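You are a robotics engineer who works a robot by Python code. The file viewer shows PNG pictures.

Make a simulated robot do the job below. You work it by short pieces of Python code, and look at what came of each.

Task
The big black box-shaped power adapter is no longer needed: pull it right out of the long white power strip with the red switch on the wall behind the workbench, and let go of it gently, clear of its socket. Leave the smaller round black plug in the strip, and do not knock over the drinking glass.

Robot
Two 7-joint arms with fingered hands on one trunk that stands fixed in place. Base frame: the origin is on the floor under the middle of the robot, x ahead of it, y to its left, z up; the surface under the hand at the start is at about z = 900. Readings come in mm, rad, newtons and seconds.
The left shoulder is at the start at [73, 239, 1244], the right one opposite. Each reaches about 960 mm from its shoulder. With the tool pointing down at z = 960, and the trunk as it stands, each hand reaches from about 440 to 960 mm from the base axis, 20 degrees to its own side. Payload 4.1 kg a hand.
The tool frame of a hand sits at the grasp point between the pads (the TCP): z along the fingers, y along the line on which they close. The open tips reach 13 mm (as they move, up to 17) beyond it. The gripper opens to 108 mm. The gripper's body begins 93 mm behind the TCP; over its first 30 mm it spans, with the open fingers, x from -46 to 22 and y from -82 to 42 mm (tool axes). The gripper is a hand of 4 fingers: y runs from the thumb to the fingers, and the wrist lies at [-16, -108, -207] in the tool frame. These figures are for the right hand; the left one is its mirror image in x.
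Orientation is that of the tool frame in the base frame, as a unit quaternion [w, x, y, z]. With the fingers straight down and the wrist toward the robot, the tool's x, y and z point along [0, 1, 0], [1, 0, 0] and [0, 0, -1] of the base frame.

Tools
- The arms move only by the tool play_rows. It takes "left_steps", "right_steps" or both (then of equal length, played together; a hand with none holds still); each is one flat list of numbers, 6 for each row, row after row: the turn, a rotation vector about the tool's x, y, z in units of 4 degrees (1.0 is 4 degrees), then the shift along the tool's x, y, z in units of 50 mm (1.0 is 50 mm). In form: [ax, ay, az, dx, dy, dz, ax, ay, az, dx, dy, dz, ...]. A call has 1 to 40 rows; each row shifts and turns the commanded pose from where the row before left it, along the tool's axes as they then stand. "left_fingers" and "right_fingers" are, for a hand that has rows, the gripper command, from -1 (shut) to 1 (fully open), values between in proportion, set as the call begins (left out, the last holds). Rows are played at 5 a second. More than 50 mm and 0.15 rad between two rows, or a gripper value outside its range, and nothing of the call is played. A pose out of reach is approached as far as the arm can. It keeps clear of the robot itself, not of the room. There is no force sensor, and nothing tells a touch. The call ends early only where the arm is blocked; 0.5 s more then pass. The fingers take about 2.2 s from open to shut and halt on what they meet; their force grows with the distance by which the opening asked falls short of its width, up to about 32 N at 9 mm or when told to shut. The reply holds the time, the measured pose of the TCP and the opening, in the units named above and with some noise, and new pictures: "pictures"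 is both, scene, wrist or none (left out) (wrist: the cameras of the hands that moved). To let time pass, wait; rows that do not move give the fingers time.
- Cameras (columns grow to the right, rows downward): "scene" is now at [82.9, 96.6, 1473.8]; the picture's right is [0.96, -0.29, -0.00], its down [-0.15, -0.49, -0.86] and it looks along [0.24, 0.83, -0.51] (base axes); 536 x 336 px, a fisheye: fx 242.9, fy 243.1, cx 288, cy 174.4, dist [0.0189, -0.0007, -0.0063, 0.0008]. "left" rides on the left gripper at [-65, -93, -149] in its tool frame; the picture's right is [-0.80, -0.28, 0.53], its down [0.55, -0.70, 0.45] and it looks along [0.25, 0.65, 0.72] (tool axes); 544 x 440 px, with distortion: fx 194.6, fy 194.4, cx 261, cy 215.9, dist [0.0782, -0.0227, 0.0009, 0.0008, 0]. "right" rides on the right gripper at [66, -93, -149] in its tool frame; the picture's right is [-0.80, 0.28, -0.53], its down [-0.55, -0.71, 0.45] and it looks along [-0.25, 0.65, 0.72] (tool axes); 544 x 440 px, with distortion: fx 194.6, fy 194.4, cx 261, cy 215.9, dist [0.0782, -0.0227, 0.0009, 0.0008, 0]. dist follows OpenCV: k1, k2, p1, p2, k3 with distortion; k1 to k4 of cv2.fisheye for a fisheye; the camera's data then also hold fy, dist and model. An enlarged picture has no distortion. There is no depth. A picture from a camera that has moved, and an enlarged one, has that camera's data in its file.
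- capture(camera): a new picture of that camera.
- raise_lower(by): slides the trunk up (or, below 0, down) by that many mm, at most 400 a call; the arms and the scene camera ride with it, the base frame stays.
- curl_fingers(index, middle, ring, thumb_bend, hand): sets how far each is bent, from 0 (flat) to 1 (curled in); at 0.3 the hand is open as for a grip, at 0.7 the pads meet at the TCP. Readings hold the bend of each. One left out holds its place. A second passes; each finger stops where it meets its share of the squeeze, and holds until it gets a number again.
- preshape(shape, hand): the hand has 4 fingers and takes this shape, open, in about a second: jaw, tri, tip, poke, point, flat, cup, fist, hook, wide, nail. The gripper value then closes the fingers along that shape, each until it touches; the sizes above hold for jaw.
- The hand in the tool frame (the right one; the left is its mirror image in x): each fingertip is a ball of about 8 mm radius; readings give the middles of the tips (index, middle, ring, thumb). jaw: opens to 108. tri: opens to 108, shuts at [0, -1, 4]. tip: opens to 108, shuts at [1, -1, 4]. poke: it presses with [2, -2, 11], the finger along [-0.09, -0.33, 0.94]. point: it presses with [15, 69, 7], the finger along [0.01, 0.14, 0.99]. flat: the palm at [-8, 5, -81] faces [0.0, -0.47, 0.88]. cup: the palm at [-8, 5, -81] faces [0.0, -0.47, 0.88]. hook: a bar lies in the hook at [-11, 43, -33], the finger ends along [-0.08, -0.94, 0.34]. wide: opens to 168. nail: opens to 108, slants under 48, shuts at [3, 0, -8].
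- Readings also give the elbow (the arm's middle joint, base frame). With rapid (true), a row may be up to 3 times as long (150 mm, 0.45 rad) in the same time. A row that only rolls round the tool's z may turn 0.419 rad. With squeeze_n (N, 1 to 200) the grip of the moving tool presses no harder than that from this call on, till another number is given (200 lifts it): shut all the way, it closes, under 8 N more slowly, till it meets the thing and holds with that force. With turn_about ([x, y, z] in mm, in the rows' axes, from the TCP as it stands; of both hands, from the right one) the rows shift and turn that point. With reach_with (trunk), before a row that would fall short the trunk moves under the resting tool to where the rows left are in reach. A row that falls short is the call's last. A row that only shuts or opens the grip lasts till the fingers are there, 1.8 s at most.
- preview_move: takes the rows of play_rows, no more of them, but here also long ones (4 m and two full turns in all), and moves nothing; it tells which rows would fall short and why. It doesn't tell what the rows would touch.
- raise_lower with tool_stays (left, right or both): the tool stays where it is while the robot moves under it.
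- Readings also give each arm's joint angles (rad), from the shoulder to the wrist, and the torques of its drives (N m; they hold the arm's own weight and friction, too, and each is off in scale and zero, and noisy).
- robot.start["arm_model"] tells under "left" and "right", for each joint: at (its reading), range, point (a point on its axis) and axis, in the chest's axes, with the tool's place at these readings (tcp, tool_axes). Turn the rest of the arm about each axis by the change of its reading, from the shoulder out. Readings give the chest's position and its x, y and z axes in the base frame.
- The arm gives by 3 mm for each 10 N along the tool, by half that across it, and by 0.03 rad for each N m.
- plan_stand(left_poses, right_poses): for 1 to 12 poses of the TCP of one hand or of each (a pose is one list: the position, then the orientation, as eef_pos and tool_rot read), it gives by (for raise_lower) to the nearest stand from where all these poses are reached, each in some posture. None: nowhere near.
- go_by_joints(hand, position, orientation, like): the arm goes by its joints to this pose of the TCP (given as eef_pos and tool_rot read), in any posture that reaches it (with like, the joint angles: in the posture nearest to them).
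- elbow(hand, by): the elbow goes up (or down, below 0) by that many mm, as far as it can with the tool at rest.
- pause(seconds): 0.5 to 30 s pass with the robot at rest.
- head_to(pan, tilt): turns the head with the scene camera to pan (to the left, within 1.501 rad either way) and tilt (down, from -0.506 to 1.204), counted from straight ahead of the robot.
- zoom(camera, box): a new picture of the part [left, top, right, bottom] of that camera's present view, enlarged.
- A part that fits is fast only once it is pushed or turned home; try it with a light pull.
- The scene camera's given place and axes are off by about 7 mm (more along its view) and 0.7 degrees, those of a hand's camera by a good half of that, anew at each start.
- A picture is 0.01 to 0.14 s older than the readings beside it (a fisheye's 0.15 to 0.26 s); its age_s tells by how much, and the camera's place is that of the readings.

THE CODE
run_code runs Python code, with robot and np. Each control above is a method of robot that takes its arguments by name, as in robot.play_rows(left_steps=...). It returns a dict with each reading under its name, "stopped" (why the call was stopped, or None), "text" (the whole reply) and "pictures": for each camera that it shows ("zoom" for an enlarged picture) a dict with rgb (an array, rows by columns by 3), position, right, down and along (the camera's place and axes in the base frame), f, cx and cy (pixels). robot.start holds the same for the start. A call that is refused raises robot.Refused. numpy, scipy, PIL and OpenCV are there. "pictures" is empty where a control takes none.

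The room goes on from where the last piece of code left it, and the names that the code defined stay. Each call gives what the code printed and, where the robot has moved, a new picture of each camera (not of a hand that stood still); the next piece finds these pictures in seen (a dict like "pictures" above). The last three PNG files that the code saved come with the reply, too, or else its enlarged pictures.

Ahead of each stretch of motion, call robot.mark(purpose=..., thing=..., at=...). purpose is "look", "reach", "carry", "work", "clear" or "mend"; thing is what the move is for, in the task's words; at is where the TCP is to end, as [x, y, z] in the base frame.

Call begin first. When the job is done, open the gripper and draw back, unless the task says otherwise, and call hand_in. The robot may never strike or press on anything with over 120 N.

Request:
begin()

```text
The code runs in /workdir/runs/start0.
time_s: 0.0
left_eef_pos: [458.1, 496.4, 1352.2]
left_tool_rot: [-0.001, 0.706, 0.708, 0.0]
left_gripper_width: 107.7
left_shape: jaw
left_bend: [0.3, 0.3, 0.3, 0.3]
left_fingertips: [[-8.5, 60.4, 3.4], [9.3, 61.0, 4.2], [27.9, 61.4, 0.0], [6.6, -61.1, 2.1]]
left_joint angles: [0.147, 1.765, 0.661, 2.004, 1.765, -1.642, 0.581]
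left_joint torques: [9.23, 17.16, 5.26, -3.99, -1.25, 0.73, 0.21]
left_elbow: [99.8, 609.3, 1340.9]
right_eef_pos: [653.3, 67.6, 1345.2]
right_tool_rot: [0.0, 0.707, 0.707, -0.002]
right_gripper_width: 107.9
right_shape: jaw
right_bend: [0.3, 0.3, 0.3, 0.3]
right_fingertips: [[9.1, 61.0, 4.3], [-10.8, 63.1, 4.1], [-28.0, 61.6, 0.2], [-6.5, -60.8, 2.5]]
right_joint angles: [1.939, 0.532, -1.009, 1.154, -1.885, 1.702, -2.157]
right_joint torques: [20.47, 10.62, 8.53, -0.89, -0.03, -0.32, 0.32]
right_elbow: [437.6, -244.5, 1435.6]
trunk travel left (down, up): [-750.0, 190.0]
chest position: [4.4, 3.1, 1243.2]
chest axes: [[1.0, 0.0004, -0.0035], [-0.0004, 1.0, -0.0022], [0.0035, 0.0022, 1.0]]
head pan, tilt: [1.281, 0.531]
at 0 s; pictures: scene, right, left
```

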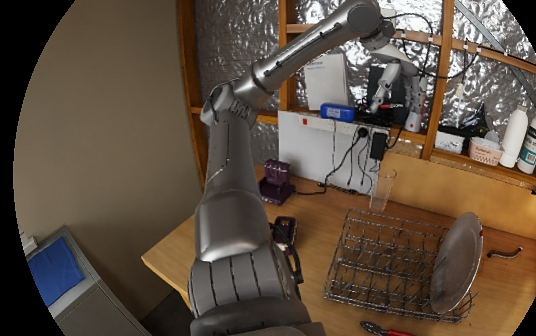

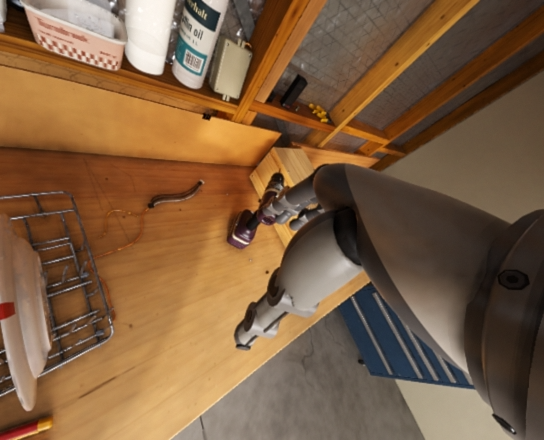

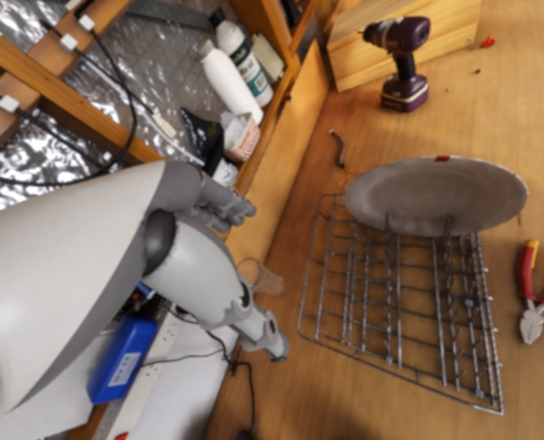

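```python
import json
from PIL import Image
print(robot.start.keys())
for k,v in robot.start['pictures'].items():
    print(k,{a:b for a,b in v.items() if a!='rgb'})
print(robot.start['arm_model'])
z=robot.zoom(camera='scene',box=[280,80,440,220])
print({a:b for a,b in z['pictures']['zoom'].items() if a!='rgb'})
z2=robot.zoom(camera='scene',box=[340,105,420,175])
print({a:b for a,b in z2['pictures']['zoom'].items() if a!='rgb'})
z3=robot.zoom(camera='left',box=[80,230,320,440])
print({a:b for a,b in z3['pictures']['zoom'].items() if a!='rgb'})
```

```text
dict_keys(['stopped', 'text', 'time_s', 'left_eef_pos', 'left_tool_rot', 'left_gripper_width', 'left_shape', 'left_bend', 'left_fingertips', 'left_joint angles', 'left_joint torques', 'left_elbow', 'right_eef_pos', 'right_tool_rot', 'right_gripper_width', 'right_shape', 'right_bend', 'right_fingertips', 'right_joint angles', 'right_joint torques', 'right_elbow', 'trunk travel left (down, up)', 'chest position', 'chest axes', 'head pan, tilt', 'pictures', 'arm_model'])
scene {'position': array([  82.9,   96.6, 1473.8]), 'right': array([ 0.9584, -0.2855, -0.0027]), 'down': array([-0.1473, -0.4864, -0.8612]), 'along': array([ 0.2446,  0.8258, -0.5082]), 'f': 242.9, 'cx': 288.0, 'cy': 174.4, 'fy': 243.1, 'dist': array([ 0.0189, -0.0007, -0.0063,  0.0008]), 'model': 'fisheye', 'age_s': 0.174}
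right {'position': array([ 560.1,  132.3, 1493.8]), 'right': array([ 0.2852, -0.7968,  0.5327]), 'down': array([-0.7049, -0.551 , -0.4468]), 'along': array([ 0.6494, -0.248 , -0.7188]), 'f': 194.6, 'cx': 261.0, 'cy': 215.9, 'fy': 194.4, 'dist': array([ 0.0782, -0.0227,  0.0009,  0.0008,  0.    ]), 'model': 'radial', 'age_s': 0.025}
left {'position': array([ 365.3,  431.4, 1501. ]), 'right': array([-0.2836, -0.7979, -0.532 ]), 'down': array([-0.7049,  0.5495, -0.4484]), 'along': array([ 0.6501,  0.2478, -0.7183]), 'f': 194.6, 'cx': 261.0, 'cy': 215.9, 'fy': 194.4, 'dist': array([ 0.0782, -0.0227,  0.0009,  0.0008,  0.    ]), 'model': 'radial', 'age_s': 0.031}
{'left': {'at': [0.14696, 1.76435, 0.66096, 2.00399, 1.76383, -1.64288, 0.58137], 'range': [[-1.15192, 2.96706], [-0.40143, 2.56563], [-2.56563, 2.56563], [0.03491, 2.51327], [-2.86234, 2.86234], [-2.00713, 2.00713], [-3.00197, 3.00197]], 'point': [[65.7, 162.9, 0.9], [68.8, 236.5, 1.3], [70.6, 349.1, 23.8], [96.3, 607.1, 98.6], [171.2, 575.1, 172.8], [338.7, 506.2, 320.7], [372.0, 506.4, 276.9]], 'axis': [[0.001, -0.9547, -0.2976], [0.9887, -0.0436, 0.1432], [-0.0149, -0.9805, -0.1957], [0.7245, 0.1243, -0.6779], [-0.6192, 0.5494, -0.561], [-0.436, -0.8348, -0.3362], [-0.6067, -0.0032, 0.795]], 'slides': [False, False, False, False, False, False, False], 'tcp': [448.2, 490.8, 114.3], 'tool_axes': [[-0.0006, 1.0, 0.0036], [1.0, 0.0005, 0.0061], [0.0061, 0.0036, -1.0]]}, 'right': {'at': [1.93836, 0.53215, -1.00845, 1.15436, -1.88478, 1.70152, -2.15688], 'range': [[-1.15192, 2.96706], [-0.40143, 2.56563], [-2.56563, 2.56563], [0.03491, 2.51327], [-2.86234, 2.86234], [-2.00713, 2.00713], [-3.00197, 3.00197]], 'point': [[65.7, -168.4, 0.2], [85.9, -233.3, 28.3], [190.0, -246.8, 74.9], [432.7, -248.1, 192.9], [496.7, -176.6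, 247.1], [533.5, 44.7, 312.8], [566.9, 44.9, 269.1]], 'axis': [[-0.001, -0.956, 0.2934], [0.3625, -0.2738, -0.8909], [0.9068, -0.1173, 0.405], [-0.4215, -0.2773, 0.8634], [0.3567, 0.8247, 0.4389], [-0.6629, 0.5545, -0.5032], [0.6063, 0.0031, -0.7953]], 'slides': [False, False, False, False, False, False, False], 'tcp': [642.9, 61.7, 106.5], 'tool_axes': [[-0.0006, 1.0, 0.0034], [1.0, 0.0005, 0.0056], [0.0056, 0.0034, -1.0]]}}
{'position': array([  82.9,   96.6, 1473.8]), 'right': array([ 0.9584, -0.2855, -0.0027]), 'down': array([-0.1473, -0.4864, -0.8612]), 'along': array([ 0.2446,  0.8258, -0.5082]), 'f': 674.5, 'cx': 23.1, 'cy': 353.6, 'age_s': 0.174}
{'position': array([  82.9,   96.6, 1473.8]), 'right': array([ 0.9584, -0.2855, -0.0027]), 'down': array([-0.1473, -0.4864, -0.8612]), 'along': array([ 0.2446,  0.8258, -0.5082]), 'f': 1335.7, 'cx': -290.1, 'cy': 483.0, 'age_s': 0.174}
{'position': array([ 365.3,  431.4, 1501. ]), 'right': array([-0.2836, -0.7979, -0.532 ]), 'down': array([-0.7049,  0.5495, -0.4484]), 'along': array([ 0.6501,  0.2478, -0.7183]), 'f': 435.7, 'cx': 400.1, 'cy': -29.9, 'age_s': 0.031}
at 0 s; pictures: 002_zoom.png, 003_zoom.png, 004_zoom.png
```

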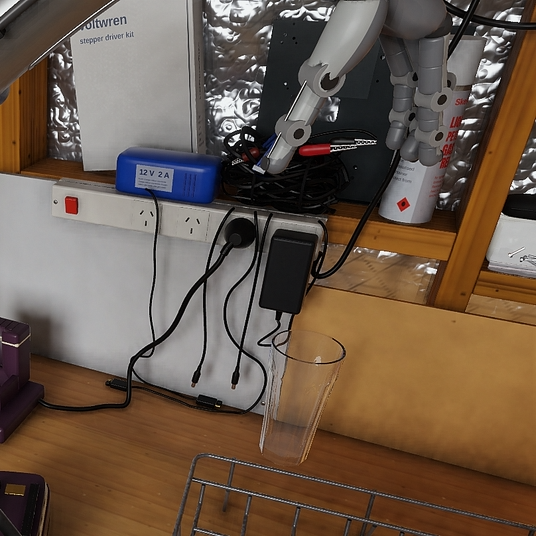

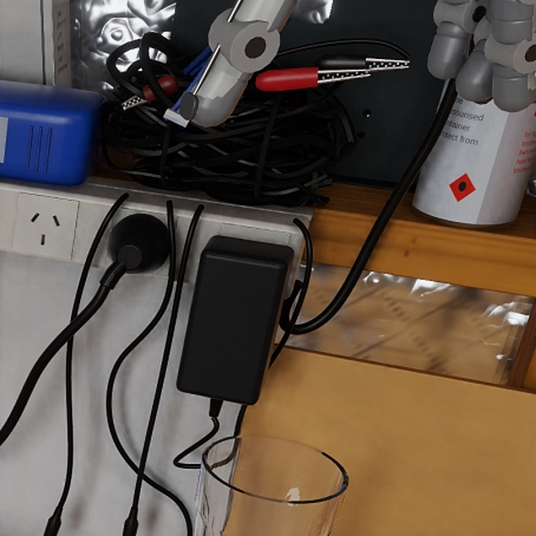

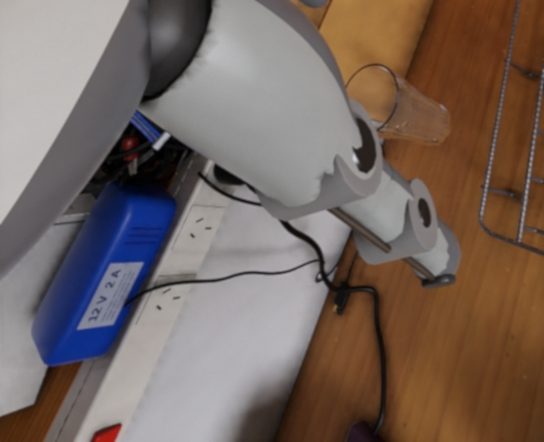

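```python
import cv2
from scipy.spatial.transform import Rotation as R
def meta(p): return {a:b for a,b in p.items() if a!='rgb'}
def ray(p,u,v):
    fy=p.get('fy',p['f'])
    K=np.array([[p['f'],0,p['cx']],[0,fy,p['cy']],[0,0,1.]])
    if p.get('model')=='fisheye':
        x,y=cv2.fisheye.undistortPoints(np.array([[[u,v]]],float),K,np.array(p['dist'],float))[0,0]
    elif p.get('model')=='radial':
        x,y=cv2.undistortPointsIter(np.array([[[u,v]]],float),K,np.array(p['dist'],float),None,None,(3,100,1e-9))[0,0]
    else:
        x,y=(u-p['cx'])/p['f'],(v-p['cy'])/fy
    d=p['right']*x+p['down']*y+p['along']
    return np.array(p['position'],float),d/np.linalg.norm(d)
def proj(p,P):
    P=np.atleast_2d(np.array(P,float))-p['position']
    c=np.stack([P@p['right'],P@p['down'],P@p['along']],1)
    fy=p.get('fy',p['f'])
    K=np.array([[p['f'],0,p['cx']],[0,fy,p['cy']],[0,0,1.]])
    if p.get('model')=='fisheye':
        return cv2.fisheye.projectPoints(c[None],np.zeros(3),np.zeros(3),K,np.array(p['dist'],float))[0][0]
    d=np.array(p['dist'],float) if p.get('model')=='radial' else np.zeros(5)
    return cv2.projectPoints(c,np.zeros(3),np.zeros(3),K,d)[0][:,0]
def tri(*rs):
    A=np.zeros((3,3));b=np.zeros(3)
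    for o,d in rs:
        M=np.eye(3)-np.outer(d,d);A+=M;b+=M@o
    P=np.linalg.solve(A,b)
    return P.round(1),[round(float(np.linalg.norm(np.cross(P-o,d))),1) for o,d in rs]
def hit(r,axis,val):
    o,d=r; return (o+d*(val-o[axis])/d[axis]).round(1)
S0=robot.start['pictures']['scene'];L0=robot.start['pictures']['left'];R0=robot.start['pictures']['right']
Z1=z['pictures']['zoom'];Z2=z2['pictures']['zoom'];Z3=z3['pictures']['zoom']
Z4=robot.zoom(camera='scene',box=[290,100,370,160])['pictures']['zoom']
Z5=robot.zoom(camera='scene',box=[345,155,415,225])['pictures']['zoom']
Z6=robot.zoom(camera='left',box=[210,230,310,320])['pictures']['zoom']
print(meta(Z4),meta(Z5),meta(Z6))
```

```text
{'position': array([  82.9,   96.6, 1473.8]), 'right': array([ 0.9584, -0.2855, -0.0027]), 'down': array([-0.1473, -0.4864, -0.8612]), 'along': array([ 0.2446,  0.8258, -0.5082]), 'f': 1518.4, 'cx': -13.0, 'cy': 561.6, 'age_s': 0.174} {'position': array([  82.9,   96.6, 1473.8]), 'right': array([ 0.9584, -0.2855, -0.0027]), 'down': array([-0.1473, -0.4864, -0.8612]), 'along': array([ 0.2446,  0.8258, -0.5082]), 'f': 1565.5, 'cx': -375.0, 'cy': 155.3, 'age_s': 0.174} {'position': array([ 365.3,  431.4, 1501. ]), 'right': array([-0.2836, -0.7979, -0.532 ]), 'down': array([-0.7049,  0.5495, -0.4484]), 'along': array([ 0.6501,  0.2478, -0.7183]), 'f': 976.2, 'cx': 277.1, 'cy': -70.3, 'age_s': 0.031}
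at 0 s; pictures: 005_zoom.png, 006_zoom.png, 007_zoom.png
```

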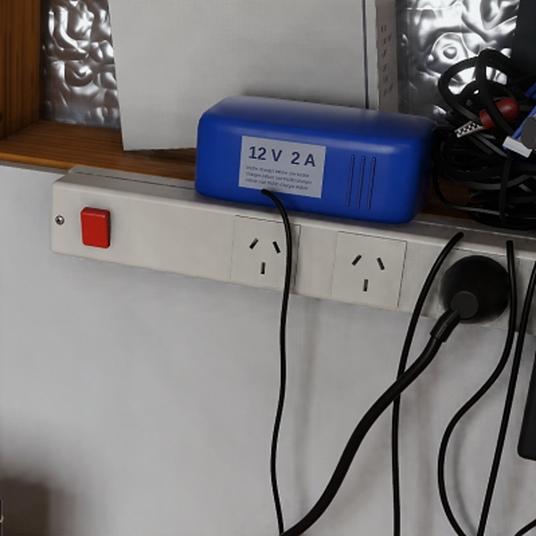

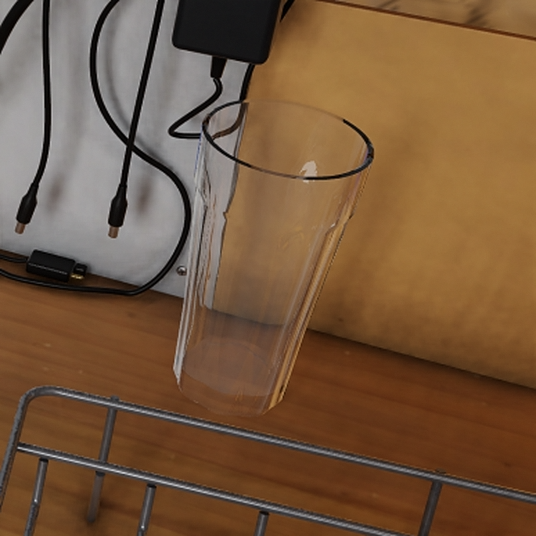

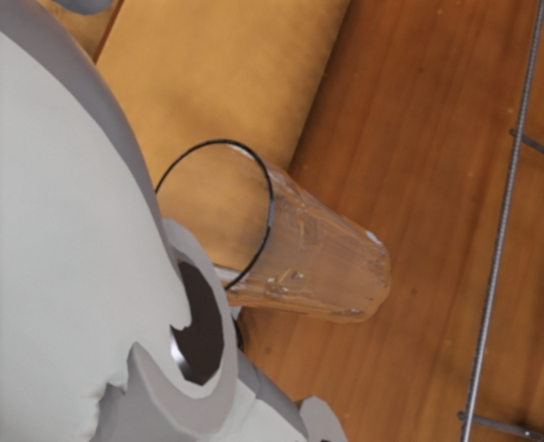

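```python
print('sock1 earth',tri(ray(Z4,263,268),ray(Z3,158,308)))
print('sock1 L',tri(ray(Z4,253,243),ray(Z3,164,291)))
print('sock2 earth',tri(ray(Z4,365,285),ray(Z3,192,236)))
print('sock2 L',tri(ray(Z4,357,260),ray(Z3,200,219)))
print('switch',tri(ray(Z4,96,228),ray(Z3,106,437)))
print('label 12V',tri(ray(Z4,253,152),ray(Z3,95,320)))
print('label A',tri(ray(Z4,310,160),ray(Z3,117,275)))
print('glass rim c',tri(ray(Z5,288,140),ray(Z6,211,218)))
print('glass base',tri(ray(Z5,232,378),ray(Z6,350,275)))
print('rack corner', tri(ray(Z1,198,457),ray(Z3,483,232)))
for uv in [(0,355),(264,417),(535,485)]:
    print(uv,hit(ray(Z1,*uv),2,900))
for uv in [(275,440),(350,240),(433,0)]:
    print(uv,hit(ray(Z3,*uv),2,900))
for uv in [(141,257),(190,307),(195,213)]:
    print(uv,hit(ray(S0,*uv),2,900))
```

```text
sock1 earth (array([ 482.9,  894.9, 1169.2]), [12.8, 12.8])
sock1 L (array([ 487.5,  897.3, 1174.6]), [0.1, 0.1])
sock2 earth (array([ 533.1,  859.9, 1163. ]), [11.2, 11.2])
sock2 L (array([ 532.9,  848.8, 1174.5]), [2.3, 2.3])
switch (array([ 400.9,  946.4, 1181.2]), [5.6, 5.6])
label 12V (array([ 473.1,  889. , 1236.9]), [5.8, 5.8])
label A (array([ 499.6,  869.9, 1234.6]), [5.5, 5.5])
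glass rim c (array([ 614.7,  679.1, 1063.6]), [2.4, 2.4])
glass base (array([613.2, 676.7, 908.3]), [3.2, 3.2])
rack corner (array([453.5, 638. , 964.8]), [4.6, 4.6])
(0, 355) [ 320.9 1035.8  900. ]
(264, 417) [640.1 756.  900. ]
(535, 485) [881.2 531.9 900. ]
(275, 440) [ 348.9 1044.1  900. ]
(350, 240) [523.5 868.5 900. ]
(433, 0) [807.2 602.9 900. ]
(141, 257) [-254.9  658.   900. ]
(190, 307) [-82.  448.4 900. ]
(195, 213) [-65.2 853.5 900. ]
at 0 s; pictures: none, as the robot has not moved
```

```python
def setwall(deg):
    global T,N,W
    a=np.radians(deg);T=np.array([np.cos(a),-np.sin(a),0]);N=np.array([np.sin(a),np.cos(a),0]);W=np.array([T,N,[0,0,1]])
setwall(43)
def w(P): return (W@np.array(P,float)).round(1)
def b(p): return W.T@np.array(p,float)
def hw(r,axis,val):
    o,d=r;o=W@o;d=W@d; return (o+d*(val-o[axis])/d[axis]).round(1)
print('cam',w(S0['position']),w(L0['position']),w(R0['position']))
print('shoulders',w([73,239,1244]),w([73,-239,1244]))
print('hands',w(robot.start['left_eef_pos']),w(robot.start['right_eef_pos']))
for n in (960,975,990):
    print('n',n)
    for nm,uv in dict(TL=(52,180),BL=(52,250),s1=(263,268),s1L=(253,243),s1R=(276,247),s2=(365,285),s2L=(357,260),s2R=(380,264),top=(420,236),bot=(420,314),sw=(96,228),plug=(475,288)).items():
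        print('  ',nm,hw(ray(Z4,*uv),1,n))
    for nm,uv in dict(s1=(158,308),s2=(192,236),s2L=(200,219),sw=(106,437)).items():
        print('  L',nm,hw(ray(Z3,*uv),1,n))
    for nm,uv in dict(TL=(203,253),TR=(289,266),BL=(176,391),BR=(256,406),bTL=(210,236),bTR=(294,247),stripTR=(306,225)).items():
        print('  A',nm,hw(ray(Z2,*uv),1,n-32),hw(ray(Z2,*uv),1,n))
print('glass',w([614.7,679.1,1063.6]))
Z7=robot.zoom(camera='scene',box=[352,118,402,168])['pictures']['zoom']
Z8=robot.zoom(camera='left',box=[130,290,230,390])['pictures']['zoom']
Z9=robot.zoom(camera='scene',box=[230,150,536,336])['pictures']['zoom']
```

```text
cam [  -5.3  127.2 1473.8] [ -27.1  564.6 1501. ] [ 319.4  478.7 1493.8]
shoulders [-109.6  224.6 1244. ] [ 216.4 -125.  1244. ]
hands [  -3.5  675.5 1352.2] [ 431.7  495.  1345.2]
n 960
   TL [-375.6  960.  1205. ]
   BL [-374.7  960.  1161.2]
   s1 [-239.9  960.  1170.6]
   s1L [-247.2  960.  1184.6]
   s1R [-233.4  960.  1184.2]
   s2 [-179.8  960.  1169.9]
   s2L [-186.1  960.  1183.7]
   s2R [-173.   960.  1183.4]
   top [-153.3  960.  1202.5]
   bot [-147.  960. 1158.]
   sw [-345.8  960.  1179.4]
   plug [-119.7  960.  1177.9]
  L s1 [-253.9  960.  1194.9]
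  L s2 [-193.   960.  1193.1]
  L s2L [-177.7  960.  1192.7]
  L sw [-352.   960.  1189.1]
  A TL [ -78.1  928.  1188.6] [ -81.   960.  1177.2]
  A TR [ -30.2  928.  1188.7] [ -31.2  960.  1177.3]
  A BL [ -78.2  928.  1097.6] [ -81.1  960.  1082.5]
  A BR [ -30.6  928.  1097.8] [ -31.7  960.  1082.8]
  A bTL [ -76.1  928.  1199.5] [ -78.9  960.  1188.5]
  A bTR [ -29.9  928.  1200.3] [ -30.9  960.  1189.4]
  A stripTR [ -26.4  928.  1214. ] [ -27.2  960.  1203.6]
n 975
   TL [-382.3  975.  1200.2]
   BL [-381.4  975.  1155.6]
   s1 [-244.1  975.  1165.1]
   s1L [-251.6  975.  1179.4]
   s1R [-237.5  975.  1179. ]
   s2 [-182.9  975.  1164.4]
   s2L [-189.3  975.  1178.5]
   s2R [-176.   975.  1178.2]
   top [-155.9  975.  1197.6]
   bot [-149.5  975.  1152.4]
   sw [-351.9  975.  1174.1]
   plug [-121.7  975.  1172.5]
  L s1 [-262.6  975.  1183.3]
  L s2 [-199.3  975.  1181.5]
  L s2L [-183.4  975.  1181. ]
  L sw [-364.3  975.  1177.3]
  A TL [ -79.5  943.  1183.3] [ -82.4  975.  1171.9]
  A TR [ -30.7  943.  1183.4] [ -31.7  975.  1172. ]
  A BL [ -79.6  943.  1090.5] [ -82.5  975.  1075.5]
  A BR [ -31.1  943.  1090.7] [ -32.1  975.  1075.7]
  A bTL [ -77.4  943.  1194.4] [ -80.3  975.  1183.4]
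  A bTR [ -30.4  943.  1195.2] [ -31.4  975.  1184.2]
  A stripTR [ -26.7  943.  1209.1] [ -27.6  975.  1198.7]
n 990
   TL [-389.   990.  1195.4]
   BL [-388.  990. 1150.]
   s1 [-248.4  990.  1159.7]
   s1L [-255.9  990.  1174.2]
   s1R [-241.6  990.  1173.8]
   s2 [-186.1  990.  1159. ]
   s2L [-192.6  990.  1173.3]
   s2R [-179.   990.  1172.9]
   top [-158.6  990.  1192.7]
   bot [-152.1  990.  1146.7]
   sw [-358.1  990.  1168.8]
   plug [-123.8  990.  1167.2]
  L s1 [-271.2  990.  1171.7]
  L s2 [-205.6  990.  1169.8]
  L s2L [-189.1  990.  1169.3]
  L sw [-376.6  990.  1165.5]
  A TL [ -80.9  958.  1178. ] [ -83.8  990.  1166.6]
  A TR [ -31.2  958.  1178. ] [ -32.2  990.  1166.6]
  A BL [ -80.9  958.  1083.5] [ -83.8  990.  1068.4]
  A BR [ -31.6  958.  1083.7] [ -32.6  990.  1068.7]
  A bTL [ -78.8  958.  1189.2] [ -81.6  990.  1178.3]
  A bTR [ -30.8  958.  1190. ] [ -31.8  990.  1179.1]
  A stripTR [ -27.1  958.  1204.3] [ -28.   990.  1193.9]
glass [ -13.6  915.9 1063.6]
at 0 s; pictures: 008_zoom.png, 009_zoom.png, 010_zoom.png
```

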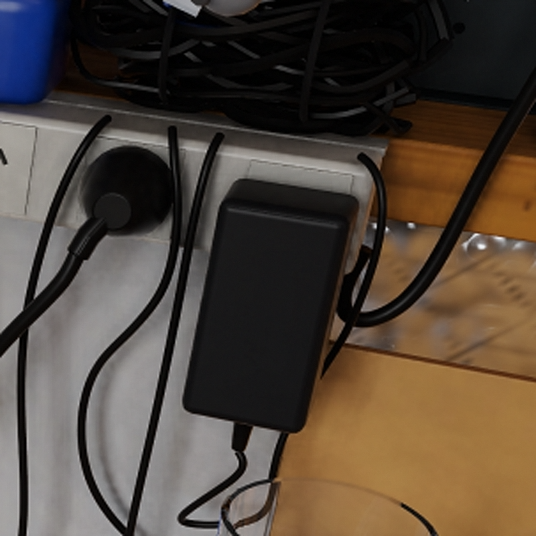

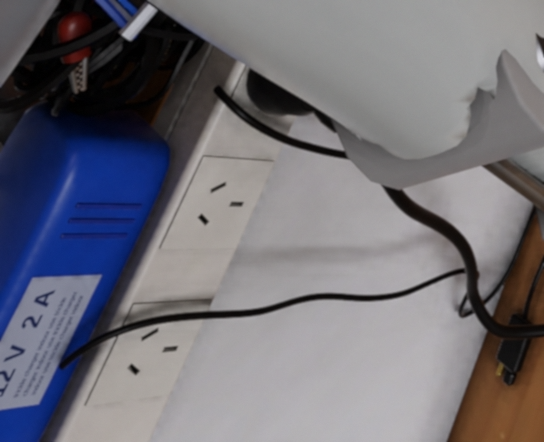

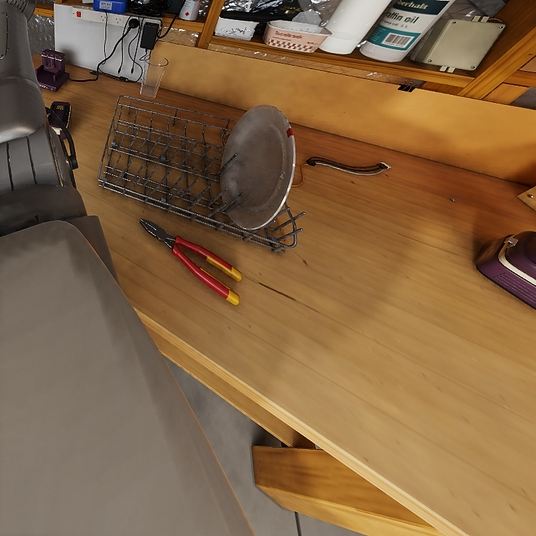

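```python
pairs={'s1E':((263,268),(170,349)),'s1L':((253,243),(133,369)),'s1R':((276,247),(150,334)),'s2E':((365,285),(236,204)),'s2L':((357,260),(203,219)),'s2R':((380,264),(219,188)),'s2TR':((407,242),(203,156)),'s2TL':((337,232),(162,249)),'cable':((461,235),(217,90)),'cable0':((264,192),(62,365))}
for k,(a,c) in pairs.items():
    P,e=tri(ray(Z4,*a),ray(Z8,*c)); print(k,P,w(P),e)
Z10=robot.zoom(camera='scene',box=[255,140,375,240])['pictures']['zoom']
Z11=robot.zoom(camera='right',box=[0,0,272,220])['pictures']['zoom']
Z12=robot.zoom(camera='left',box=[260,150,544,440])['pictures']['zoom']
```

```text
s1E [ 480.3  877.7 1169.9] [-247.3  969.5 1169.9] [5.5, 5.5]
s1L [ 475.4  883.4 1183.9] [-254.8  970.3 1183.9] [5.4, 5.4]
s1R [ 485.7  874.1 1183.3] [-240.9  970.5 1183.3] [5.3, 5.3]
s2E [ 527.1  839.1 1166.8] [-186.8  973.2 1166.8] [4.5, 4.5]
s2L [ 522.3  843.7 1181.1] [-193.4  973.3 1181.1] [4.9, 4.9]
s2R [ 532.   834.  1180.6] [-179.7  972.8 1180.6] [4.5, 4.5]
s2TR [ 543.5  828.  1194.4] [-167.2  976.2 1194.4] [4.6, 4.6]
s2TL [ 512.2  851.7 1196.2] [-206.3  972.2 1196.2] [4.7, 4.7]
cable [ 566.3  810.6 1201.3] [-138.7  979.1 1201.3] [4.3, 4.3]
cable0 [ 481.3  887.9 1213.2] [-253.5  977.6 1213.2] [6.2, 6.2]
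at 0 s; pictures: 011_zoom.png, 012_zoom.png, 013_zoom.png
```

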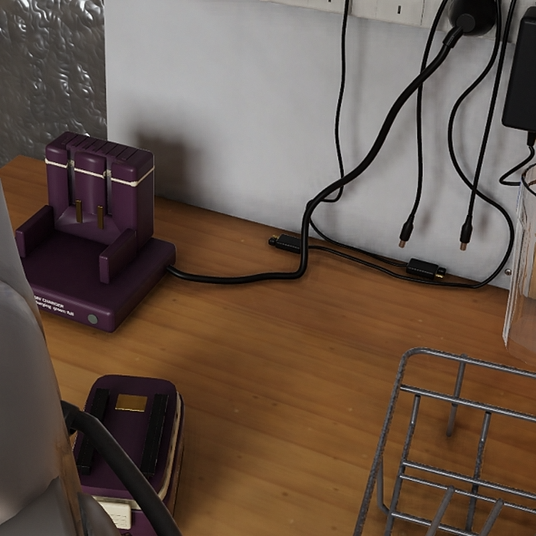

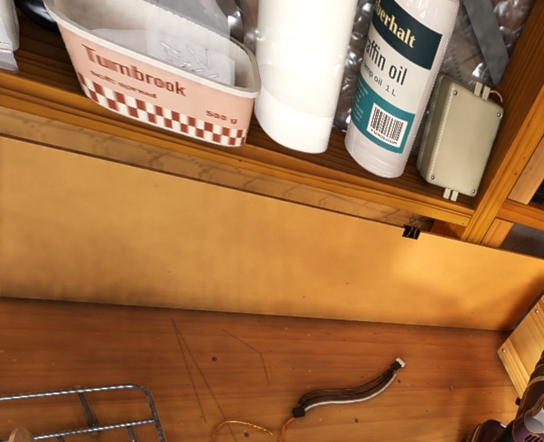

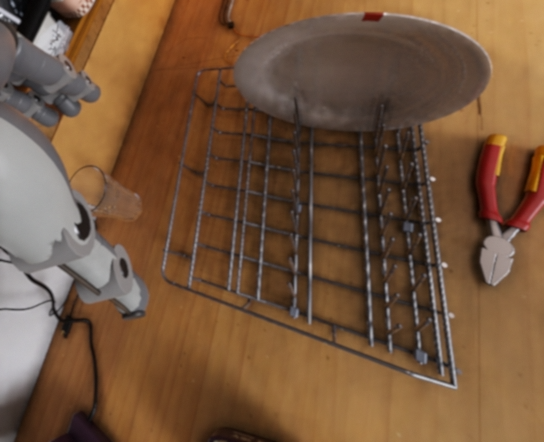

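```python
def zz(cam,box,gamma=0.6,name=None,scale=1.6):
    p=robot.zoom(camera=cam,box=box)['pictures']['zoom']
    im=(255*(p['rgb']/255.)**gamma).astype(np.uint8)
    if name:
        Image.fromarray(im).resize((int(im.shape[1]*scale),int(im.shape[0]*scale)),Image.LANCZOS).save(name)
    return p
Z13=zz('scene',[355,145,400,190],name='a.png',scale=2)
Z14=zz('scene',[358,120,403,165],name='b.png',scale=2)
```

```text
at 0 s; pictures: a.png, b.png
```

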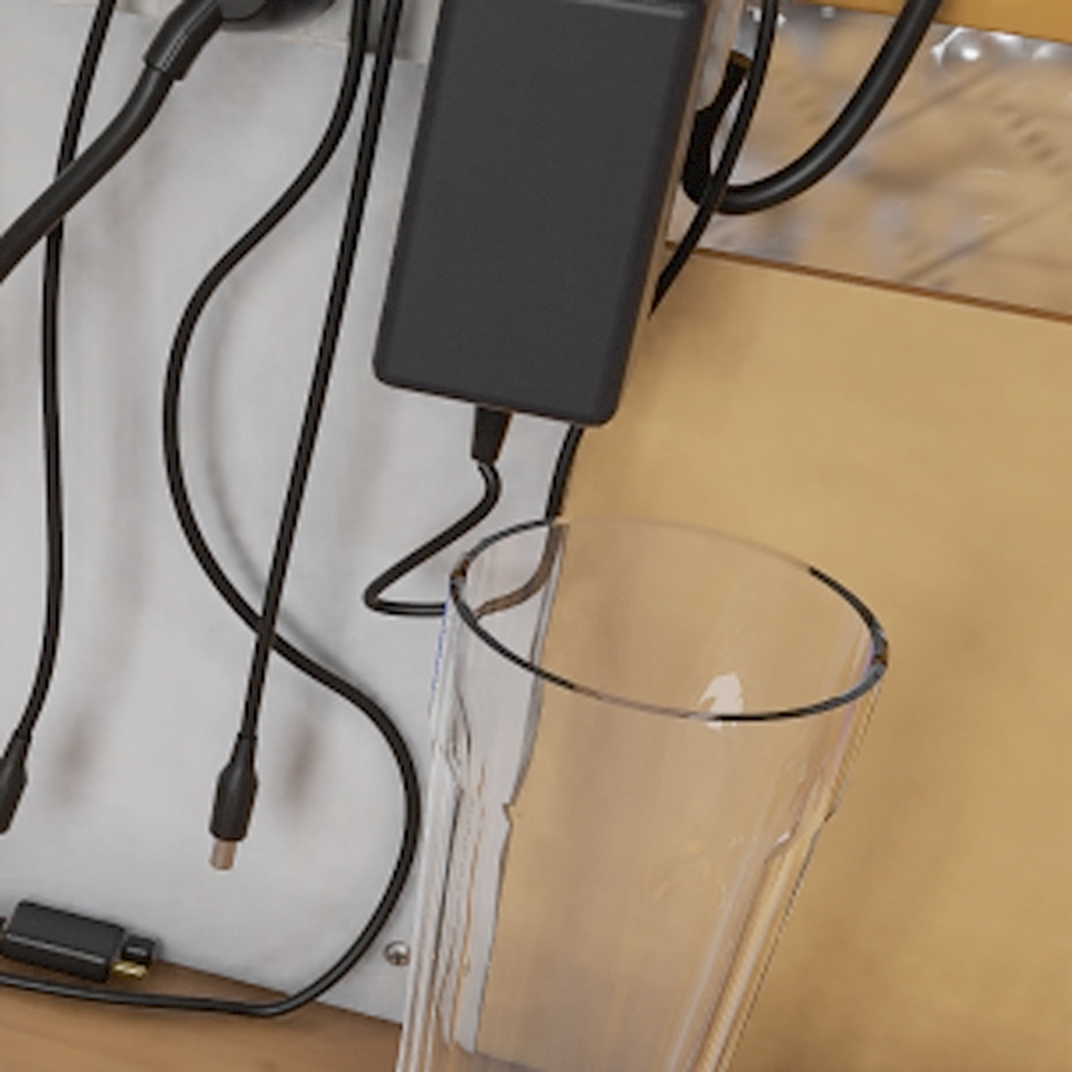

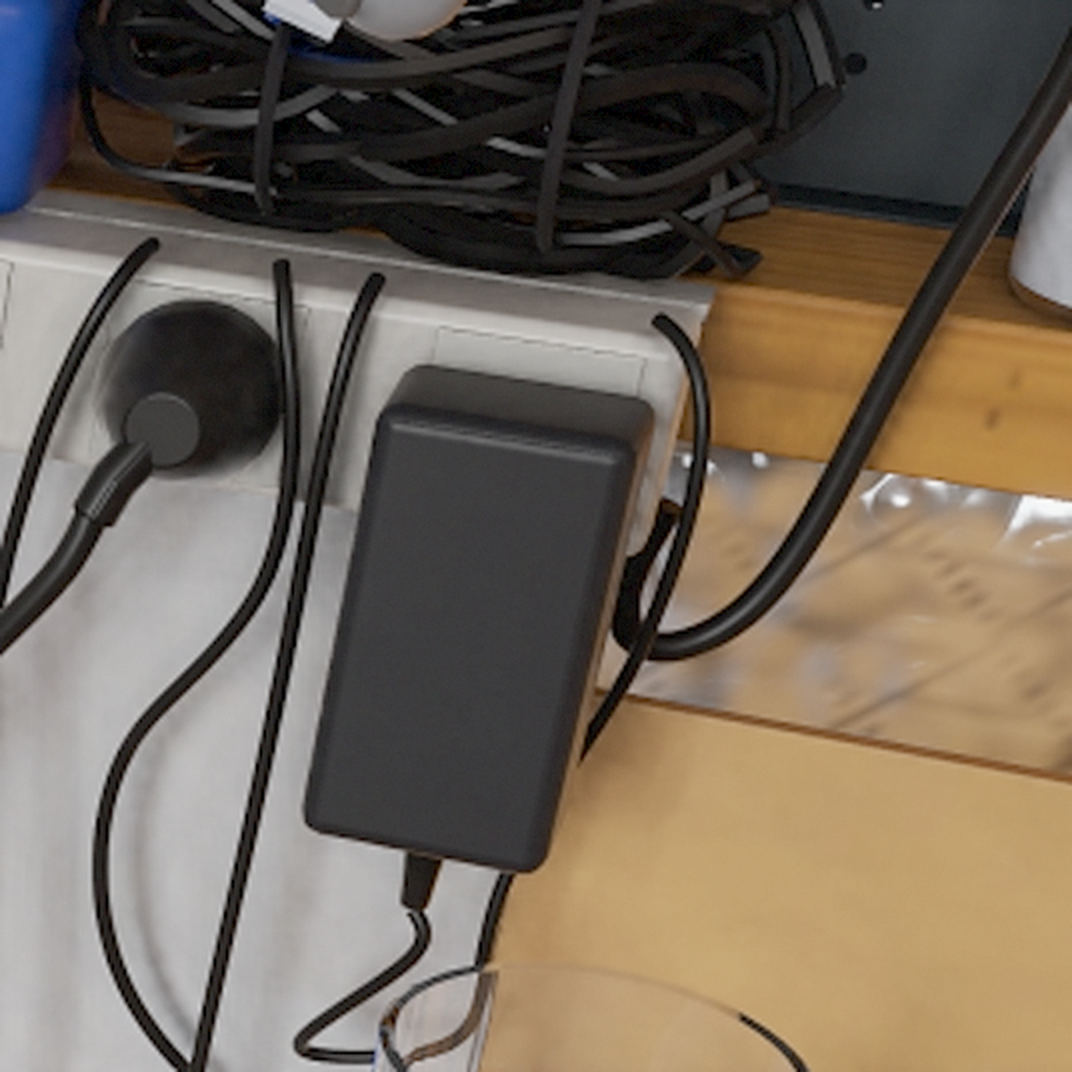

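```python
pts=[hw(ray(Z13,u/2,v/2),1,n) for (u,v,n) in [(486,460,957),(494,490,957),(440,545,960),(372,602,962),(420,612,964),(490,608,965),(540,580,965),(560,480,965),(580,428,965),(655,310,965),(720,190,965),(765,30,965)]]
pts+=[hw(ray(Z14,u/2,v/2),1,n) for (u,v,n) in [(700,400,967),(685,345,972),(660,318,979)]]
pts=np.array(pts);print(pts,np.linalg.norm(np.diff(pts,axis=0),axis=1).sum())
def q2R(q): return R.from_quat([q[1],q[2],q[3],q[0]])
def R2q(r): 
    q=r.as_quat(); return [q[3],q[0],q[1],q[2]]
def rows_between(p0,r0,p1,r1,n,ease=False):
    # rows in tool frame
    dr=(r0.inv()*r1).as_rotvec(); out=[];pp,rp=np.array(p0,float),r0
    for i in range(1,n+1):
        s=i/n
        if ease: s=0.5*s+0.5*(3*s*s-2*s**3)
        p=np.array(p0)+(np.array(p1)-np.array(p0))*s; r=r0*R.from_rotvec(dr*s)
        out+=list(np.degrees((rp.inv()*r).as_rotvec())/4)+list(rp.inv().apply(p-pp)/50)
        pp,rp=p,r
    return [float(x) for x in out]
st=robot.start
pL=np.array(st['left_eef_pos']);rL=q2R(st['left_tool_rot'])
UP=np.array([0,0,1.])
def frame(y,zv):
    zv=np.array(zv,float);zv/=np.linalg.norm(zv);y=np.array(y,float);y-=zv*(y@zv);y/=np.linalg.norm(y)
    return R.from_matrix(np.stack([np.cross(y,zv),y,zv],1))
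for nm,sg in (('thumb right',-1),('thumb left',1)):
  for pitch in (0,20,40):
    zv=N*np.cos(np.radians(pitch))-UP*np.sin(np.radians(pitch))
    rg=frame(sg*T,zv)
    pre=b([-55,860,1190]);g=b([-55,950,1160])
    rows=rows_between(pL,rL,pre,rg,20)+rows_between(pre,rg,g,rg,4)
    r=robot.preview_move(left_steps=rows)
    print(nm,pitch,np.degrees((rL.inv()*rg).magnitude()).round(),r['text'])
```

```text
[[ -54.5  957.  1071.3]
 [ -51.7  957.  1064.6]
 [ -60.4  960.  1047.4]
 [ -72.1  962.  1029. ]
 [ -61.9  964.  1028. ]
 [ -47.7  965.  1032.1]
 [ -38.9  965.  1041.4]
 [ -39.4  965.  1066.1]
 [ -37.8  965.  1079.1]
 [ -28.5  965.  1109.1]
 [ -21.6  965.  1137.8]
 [ -20.3  965.  1173. ]
 [ -22.8  967.  1188.1]
 [ -27.9  972.  1197.2]
 [ -33.9  979.  1199.7]] 257.23424724121315
thumb right 0 150.0 every row is in reach
left fingertips at the last pose, as now bent (base frame): [[564.0, 776.0, 1170.0], [564.0, 776.0, 1151.0], [561.0, 773.0, 1133.0], [652.0, 691.0, 1154.0]]
thumb right 20 145.0 every row is in reach
left fingertips at the last pose, as now bent (base frame): [[567.0, 777.0, 1167.0], [562.0, 773.0, 1149.0], [555.0, 766.0, 1134.0], [651.0, 688.0, 1153.0]]
thumb right 40 141.0 left hand would fall short: row 20 (row 20: joint 6, 7 at its end (1 is at the shoulder); short by 11.0 mm and 0.122 rad; another posture of the arm reaches the last pose; with reach_with the robot looks for a place from which the rows are in reach)
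left fingertips at the last pose, as now bent (base frame): [[568.0, 779.0, 1165.0], [559.0, 770.0, 1150.0], [549.0, 760.0, 1139.0], [649.0, 687.0, 1154.0]]
thumb left 0 98.0 every row is in reach
left fingertips at the last pose, as now bent (base frame): [[654.0, 692.0, 1152.0], [654.0, 692.0, 1171.0], [652.0, 689.0, 1189.0], [563.0, 774.0, 1167.0]]
thumb left 20 81.0 every row is in reach
left fingertips at the last pose, as now bent (base frame): [[651.0, 690.0, 1151.0], [656.0, 694.0, 1169.0], [658.0, 695.0, 1187.0], [564.0, 776.0, 1166.0]]
thumb left 40 65.0 every row is in reach
left fingertips at the last pose, as now bent (base frame): [[649.0, 687.0, 1152.0], [658.0, 696.0, 1166.0], [664.0, 702.0, 1183.0], [566.0, 777.0, 1165.0]]
at 0 s; pictures: scene
```

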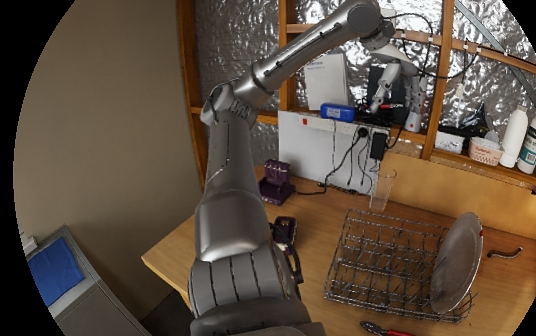

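```python
def dens(pl,k=30):
    pl=np.array(pl,float);return np.concatenate([np.linspace(pl[i],pl[i+1],k,endpoint=False) for i in range(len(pl)-1)])
def match(pa,A,pb,B):
    rb=[ray(pb,*x) for x in dens(B)]
    for a in A:
        ra=ray(pa,*a)
        res=[tri(ra,r) for r in rb]
        i=int(np.argmin([e[0] for _,e in res]));print(a,w(res[i][0]),res[i][1],i)
match(Z10,[(430,70),(400,105),(360,170),(310,205),(303,265),(250,277),(200,278)],Z3,[(283,222),(320,255),(330,285),(372,290),(378,320),(383,370),(378,430)])
print('corner',w(tri(ray(Z10,303,270),ray(Z3,373,292))[0]),tri(ray(Z10,303,270),ray(Z3,373,292))[1])
for nm,uv in dict(hdmi1=(288,243),hdmi2=(425,270),loop=(470,287),wall1=(170,198),wall2=(500,289),chg1=(175,268),chg2=(112,333),rackfoot=(450,433),glassL=(506,345)).items():
    print(nm,hw(ray(Z10,*uv),2,900))
for nm,uv in dict(bat1=(100,378),bat2=(178,385)).items():
    print(nm,hw(ray(Z10,*uv),2,950))
print('rack',hw(ray(Z10,408,352),2,965),hw(ray(Z10,355,535),2,965),hw(ray(Z10,535,378),2,965))
for uv in [(203,125),(373,155),(300,179),(280,101)]: print('rim',hw(ray(Z5,*uv),2,1064))
for uv in [(176,378),(285,395),(235,416)]: print('base',hw(ray(Z5,*uv),2,900))
for uv in [(20,228),(114,232)]: print('usb',hw(ray(Z5,*uv),1,968))
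```

```text
(430, 70) [-142.9  891.3 1152.7] [8.3, 8.3] 0
(400, 105) [-170.6  953.8 1087.8] [4.1, 4.1] 0
(360, 170) [-229.  1099.7  934. ] [0.9, 0.9] 0
(310, 205) [-226.6  910.9  992. ] [0.0, 0.0] 71
(303, 265) [-321.9 1241.7  694. ] [0.1, 0.1] 19
(250, 277) [-276.6  902.   902.1] [0.1, 0.1] 125
(200, 278) [-317.5  874.9  905.3] [0.1, 0.1] 155
corner [-234.6  916.5  917.5] [5.8, 5.8]
hdmi1 [-264.9  978.4  900. ]
hdmi2 [-128.2  991.7  900. ]
loop [-83.  982.2 900. ]
wall1 [-411.4 1007.   900. ]
wall2 [-56.7 991.5 900. ]
chg1 [-349.5  886.7  900. ]
chg2 [-357.1  768.5  900. ]
rackfoot [-57.8 774.4 900. ]
glassL [-37.  907.2 900. ]
bat1 [-308.6  659.2  950. ]
bat2 [-251.1  678.5  950. ]
rack [-100.1  776.4  965. ] [-85.8 583.7 965. ] [ -7.2 788.1 965. ]
rim [ -53.5  912.5 1064. ]
rim [  29.8  918.4 1064. ]
rim [  -1.1  876.9 1064. ]
rim [ -20.1  958.6 1064. ]
base [-39.1 910.6 900. ]
base [ 19.4 922.3 900. ]
base [ -3.5 890.4 900. ]
usb [-149.6  968.   938.3]
usb [-93.9 968.  951.5]
at 0 s; pictures: none, as the robot has not moved
```

```python
def gframe(pitch):
    return frame(T,N*np.cos(np.radians(pitch))-UP*np.sin(np.radians(pitch)))
rg=gframe(13)
zg=rg.apply([0,0,1])
G=b([-55,950,1151])
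pre=G-zg*75
print(w(pre))
rows=rows_between(pL,rL,pre,rg,16,ease=True)
print(robot.preview_move(left_steps=rows)['text'])
robot.mark(purpose='reach',thing='big black box-shaped power adapter',at=[float(x) for x in G])
r=robot.play_rows(left_steps=rows,left_fingers=0.3,pictures='both')
print(r['text'])
cp,cr=pre.copy(),rg
def rep(r):
    p=np.array(r['left_eef_pos']);rr=q2R(r['left_tool_rot'])
    print('t',r['time_s'],'tcp',w(p),'cmd',w(cp),'rot err deg',np.degrees((cr.inv()*rr).as_rotvec()).round(2),'width',r['left_gripper_width'],'stopped',r['stopped'])
    print('tips',[w(p+rr.apply(x)).tolist() for x in r['left_fingertips']])
    print('q',r['left_joint angles'],'tau',r['left_joint torques'],'elbow',w(r['left_elbow']))
rep(r)
```

```text
[ -55.   876.9 1167.9]
every row is in reach
left fingertips at the last pose, as now bent (base frame): [[602.0, 637.0, 1159.0], [605.0, 640.0, 1177.0], [606.0, 640.0, 1196.0], [514.0, 722.0, 1175.0]]
time_s: 4.3
left_eef_pos: [559.4, 678.3, 1167.4]
left_tool_rot: [-0.248, 0.718, 0.313, 0.57]
left_gripper_width: 73.1
left_shape: jaw
left_bend: [0.44, 0.44, 0.44, 0.42]
left_fingertips: [[-8.6, 43.2, 4.6], [9.7, 43.2, 4.0], [27.0, 43.8, -0.2], [4.9, -43.0, 4.2]]
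left_joint angles: [-0.25, 1.124, 0.447, 2.07, 0.616, -0.649, -0.817]
left_joint torques: [7.28, 18.05, 7.23, 2.62, -1.23, 0.98, 0.29]
left_elbow: [28.9, 589.5, 1090.3]
right_eef_pos: [653.3, 67.5, 1345.3]
right_tool_rot: [0.0, 0.707, 0.707, -0.002]
right_gripper_width: 107.9
right_shape: jaw
right_bend: [0.3, 0.3, 0.3, 0.3]
right_fingertips: [[9.1, 61.0, 4.3], [-10.8, 63.1, 4.1], [-28.0, 61.6, 0.2], [-6.5, -60.8, 2.5]]
right_joint angles: [1.939, 0.532, -1.009, 1.152, -1.885, 1.702, -2.159]
right_joint torques: [20.68, 10.01, 8.61, -0.8, -0.02, -0.25, 0.28]
right_elbow: [437.6, -244.5, 1435.6]
left joints allow a turn about the tool's z of: [4.363, -4.363]
trunk travel left (down, up): [-750.0, 190.0]
chest position: [4.2, 3.3, 1243.2]
chest axes: [[1.0, 0.0, -0.0033], [0.0, 1.0, -0.0024], [0.0033, 0.0024, 1.0]]
head pan, tilt: [1.281, 0.531]
t 4.3 tcp [ -53.5  877.6 1167.4] cmd [ -55.   876.9 1167.9] rot err deg [ 0.07 -0.13 -0.06] width 73.1 stopped None
tips [[-10.3, 880.2, 1158.0], [-10.3, 883.7, 1176.0], [-9.7, 883.6, 1193.8], [-96.5, 882.7, 1171.2]]
q [-0.25, 1.124, 0.447, 2.07, 0.616, -0.649, -0.817] tau [7.28, 18.05, 7.23, 2.62, -1.23, 0.98, 0.29] elbow [-380.9  450.8 1090.3]
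at 4 s; pictures: scene, left
```

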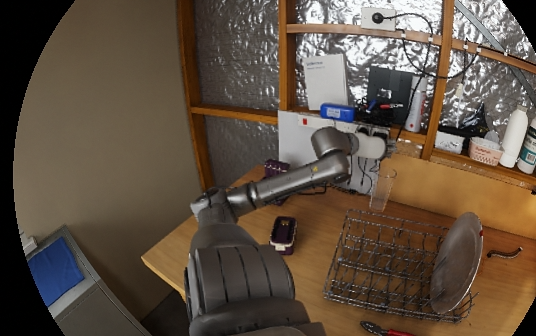

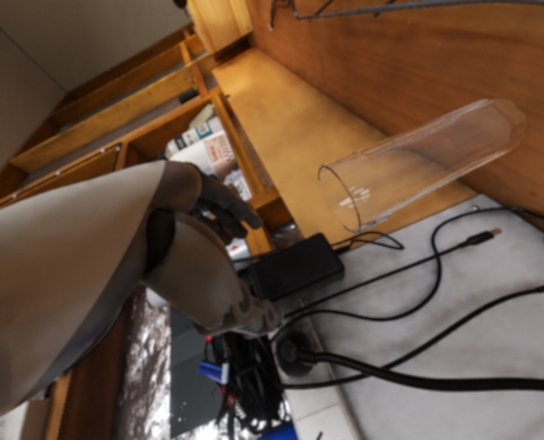

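```python
L1=r['pictures']['left']
print(meta(L1),w(L1['position']))
A1=zz('left',[225,205,365,345],name='a.png',scale=2,gamma=0.55)
A2=zz('left',[300,140,440,280],name='b.png',scale=2,gamma=0.7)
A3=zz('left',[250,300,370,440],name='c.png',scale=2,gamma=0.6)
print(A1['rgb'].shape,A2['rgb'].shape,A3['rgb'].shape)
```

```text
{'position': array([ 381.8,  623.2, 1138.2]), 'right': array([ 0.0238,  0.4381, -0.8987]), 'down': array([-0.1321,  0.8923,  0.4315]), 'along': array([0.9909, 0.1084, 0.0791]), 'f': 194.6, 'cx': 261.0, 'cy': 215.9, 'fy': 194.4, 'dist': array([ 0.0782, -0.0227,  0.0009,  0.0008,  0.    ]), 'model': 'radial', 'age_s': 0.029} [-145.8  716.2 1138.2]
(442, 544, 3) (442, 544, 3) (442, 544, 3)
at 4 s; pictures: a.png, b.png, c.png
```

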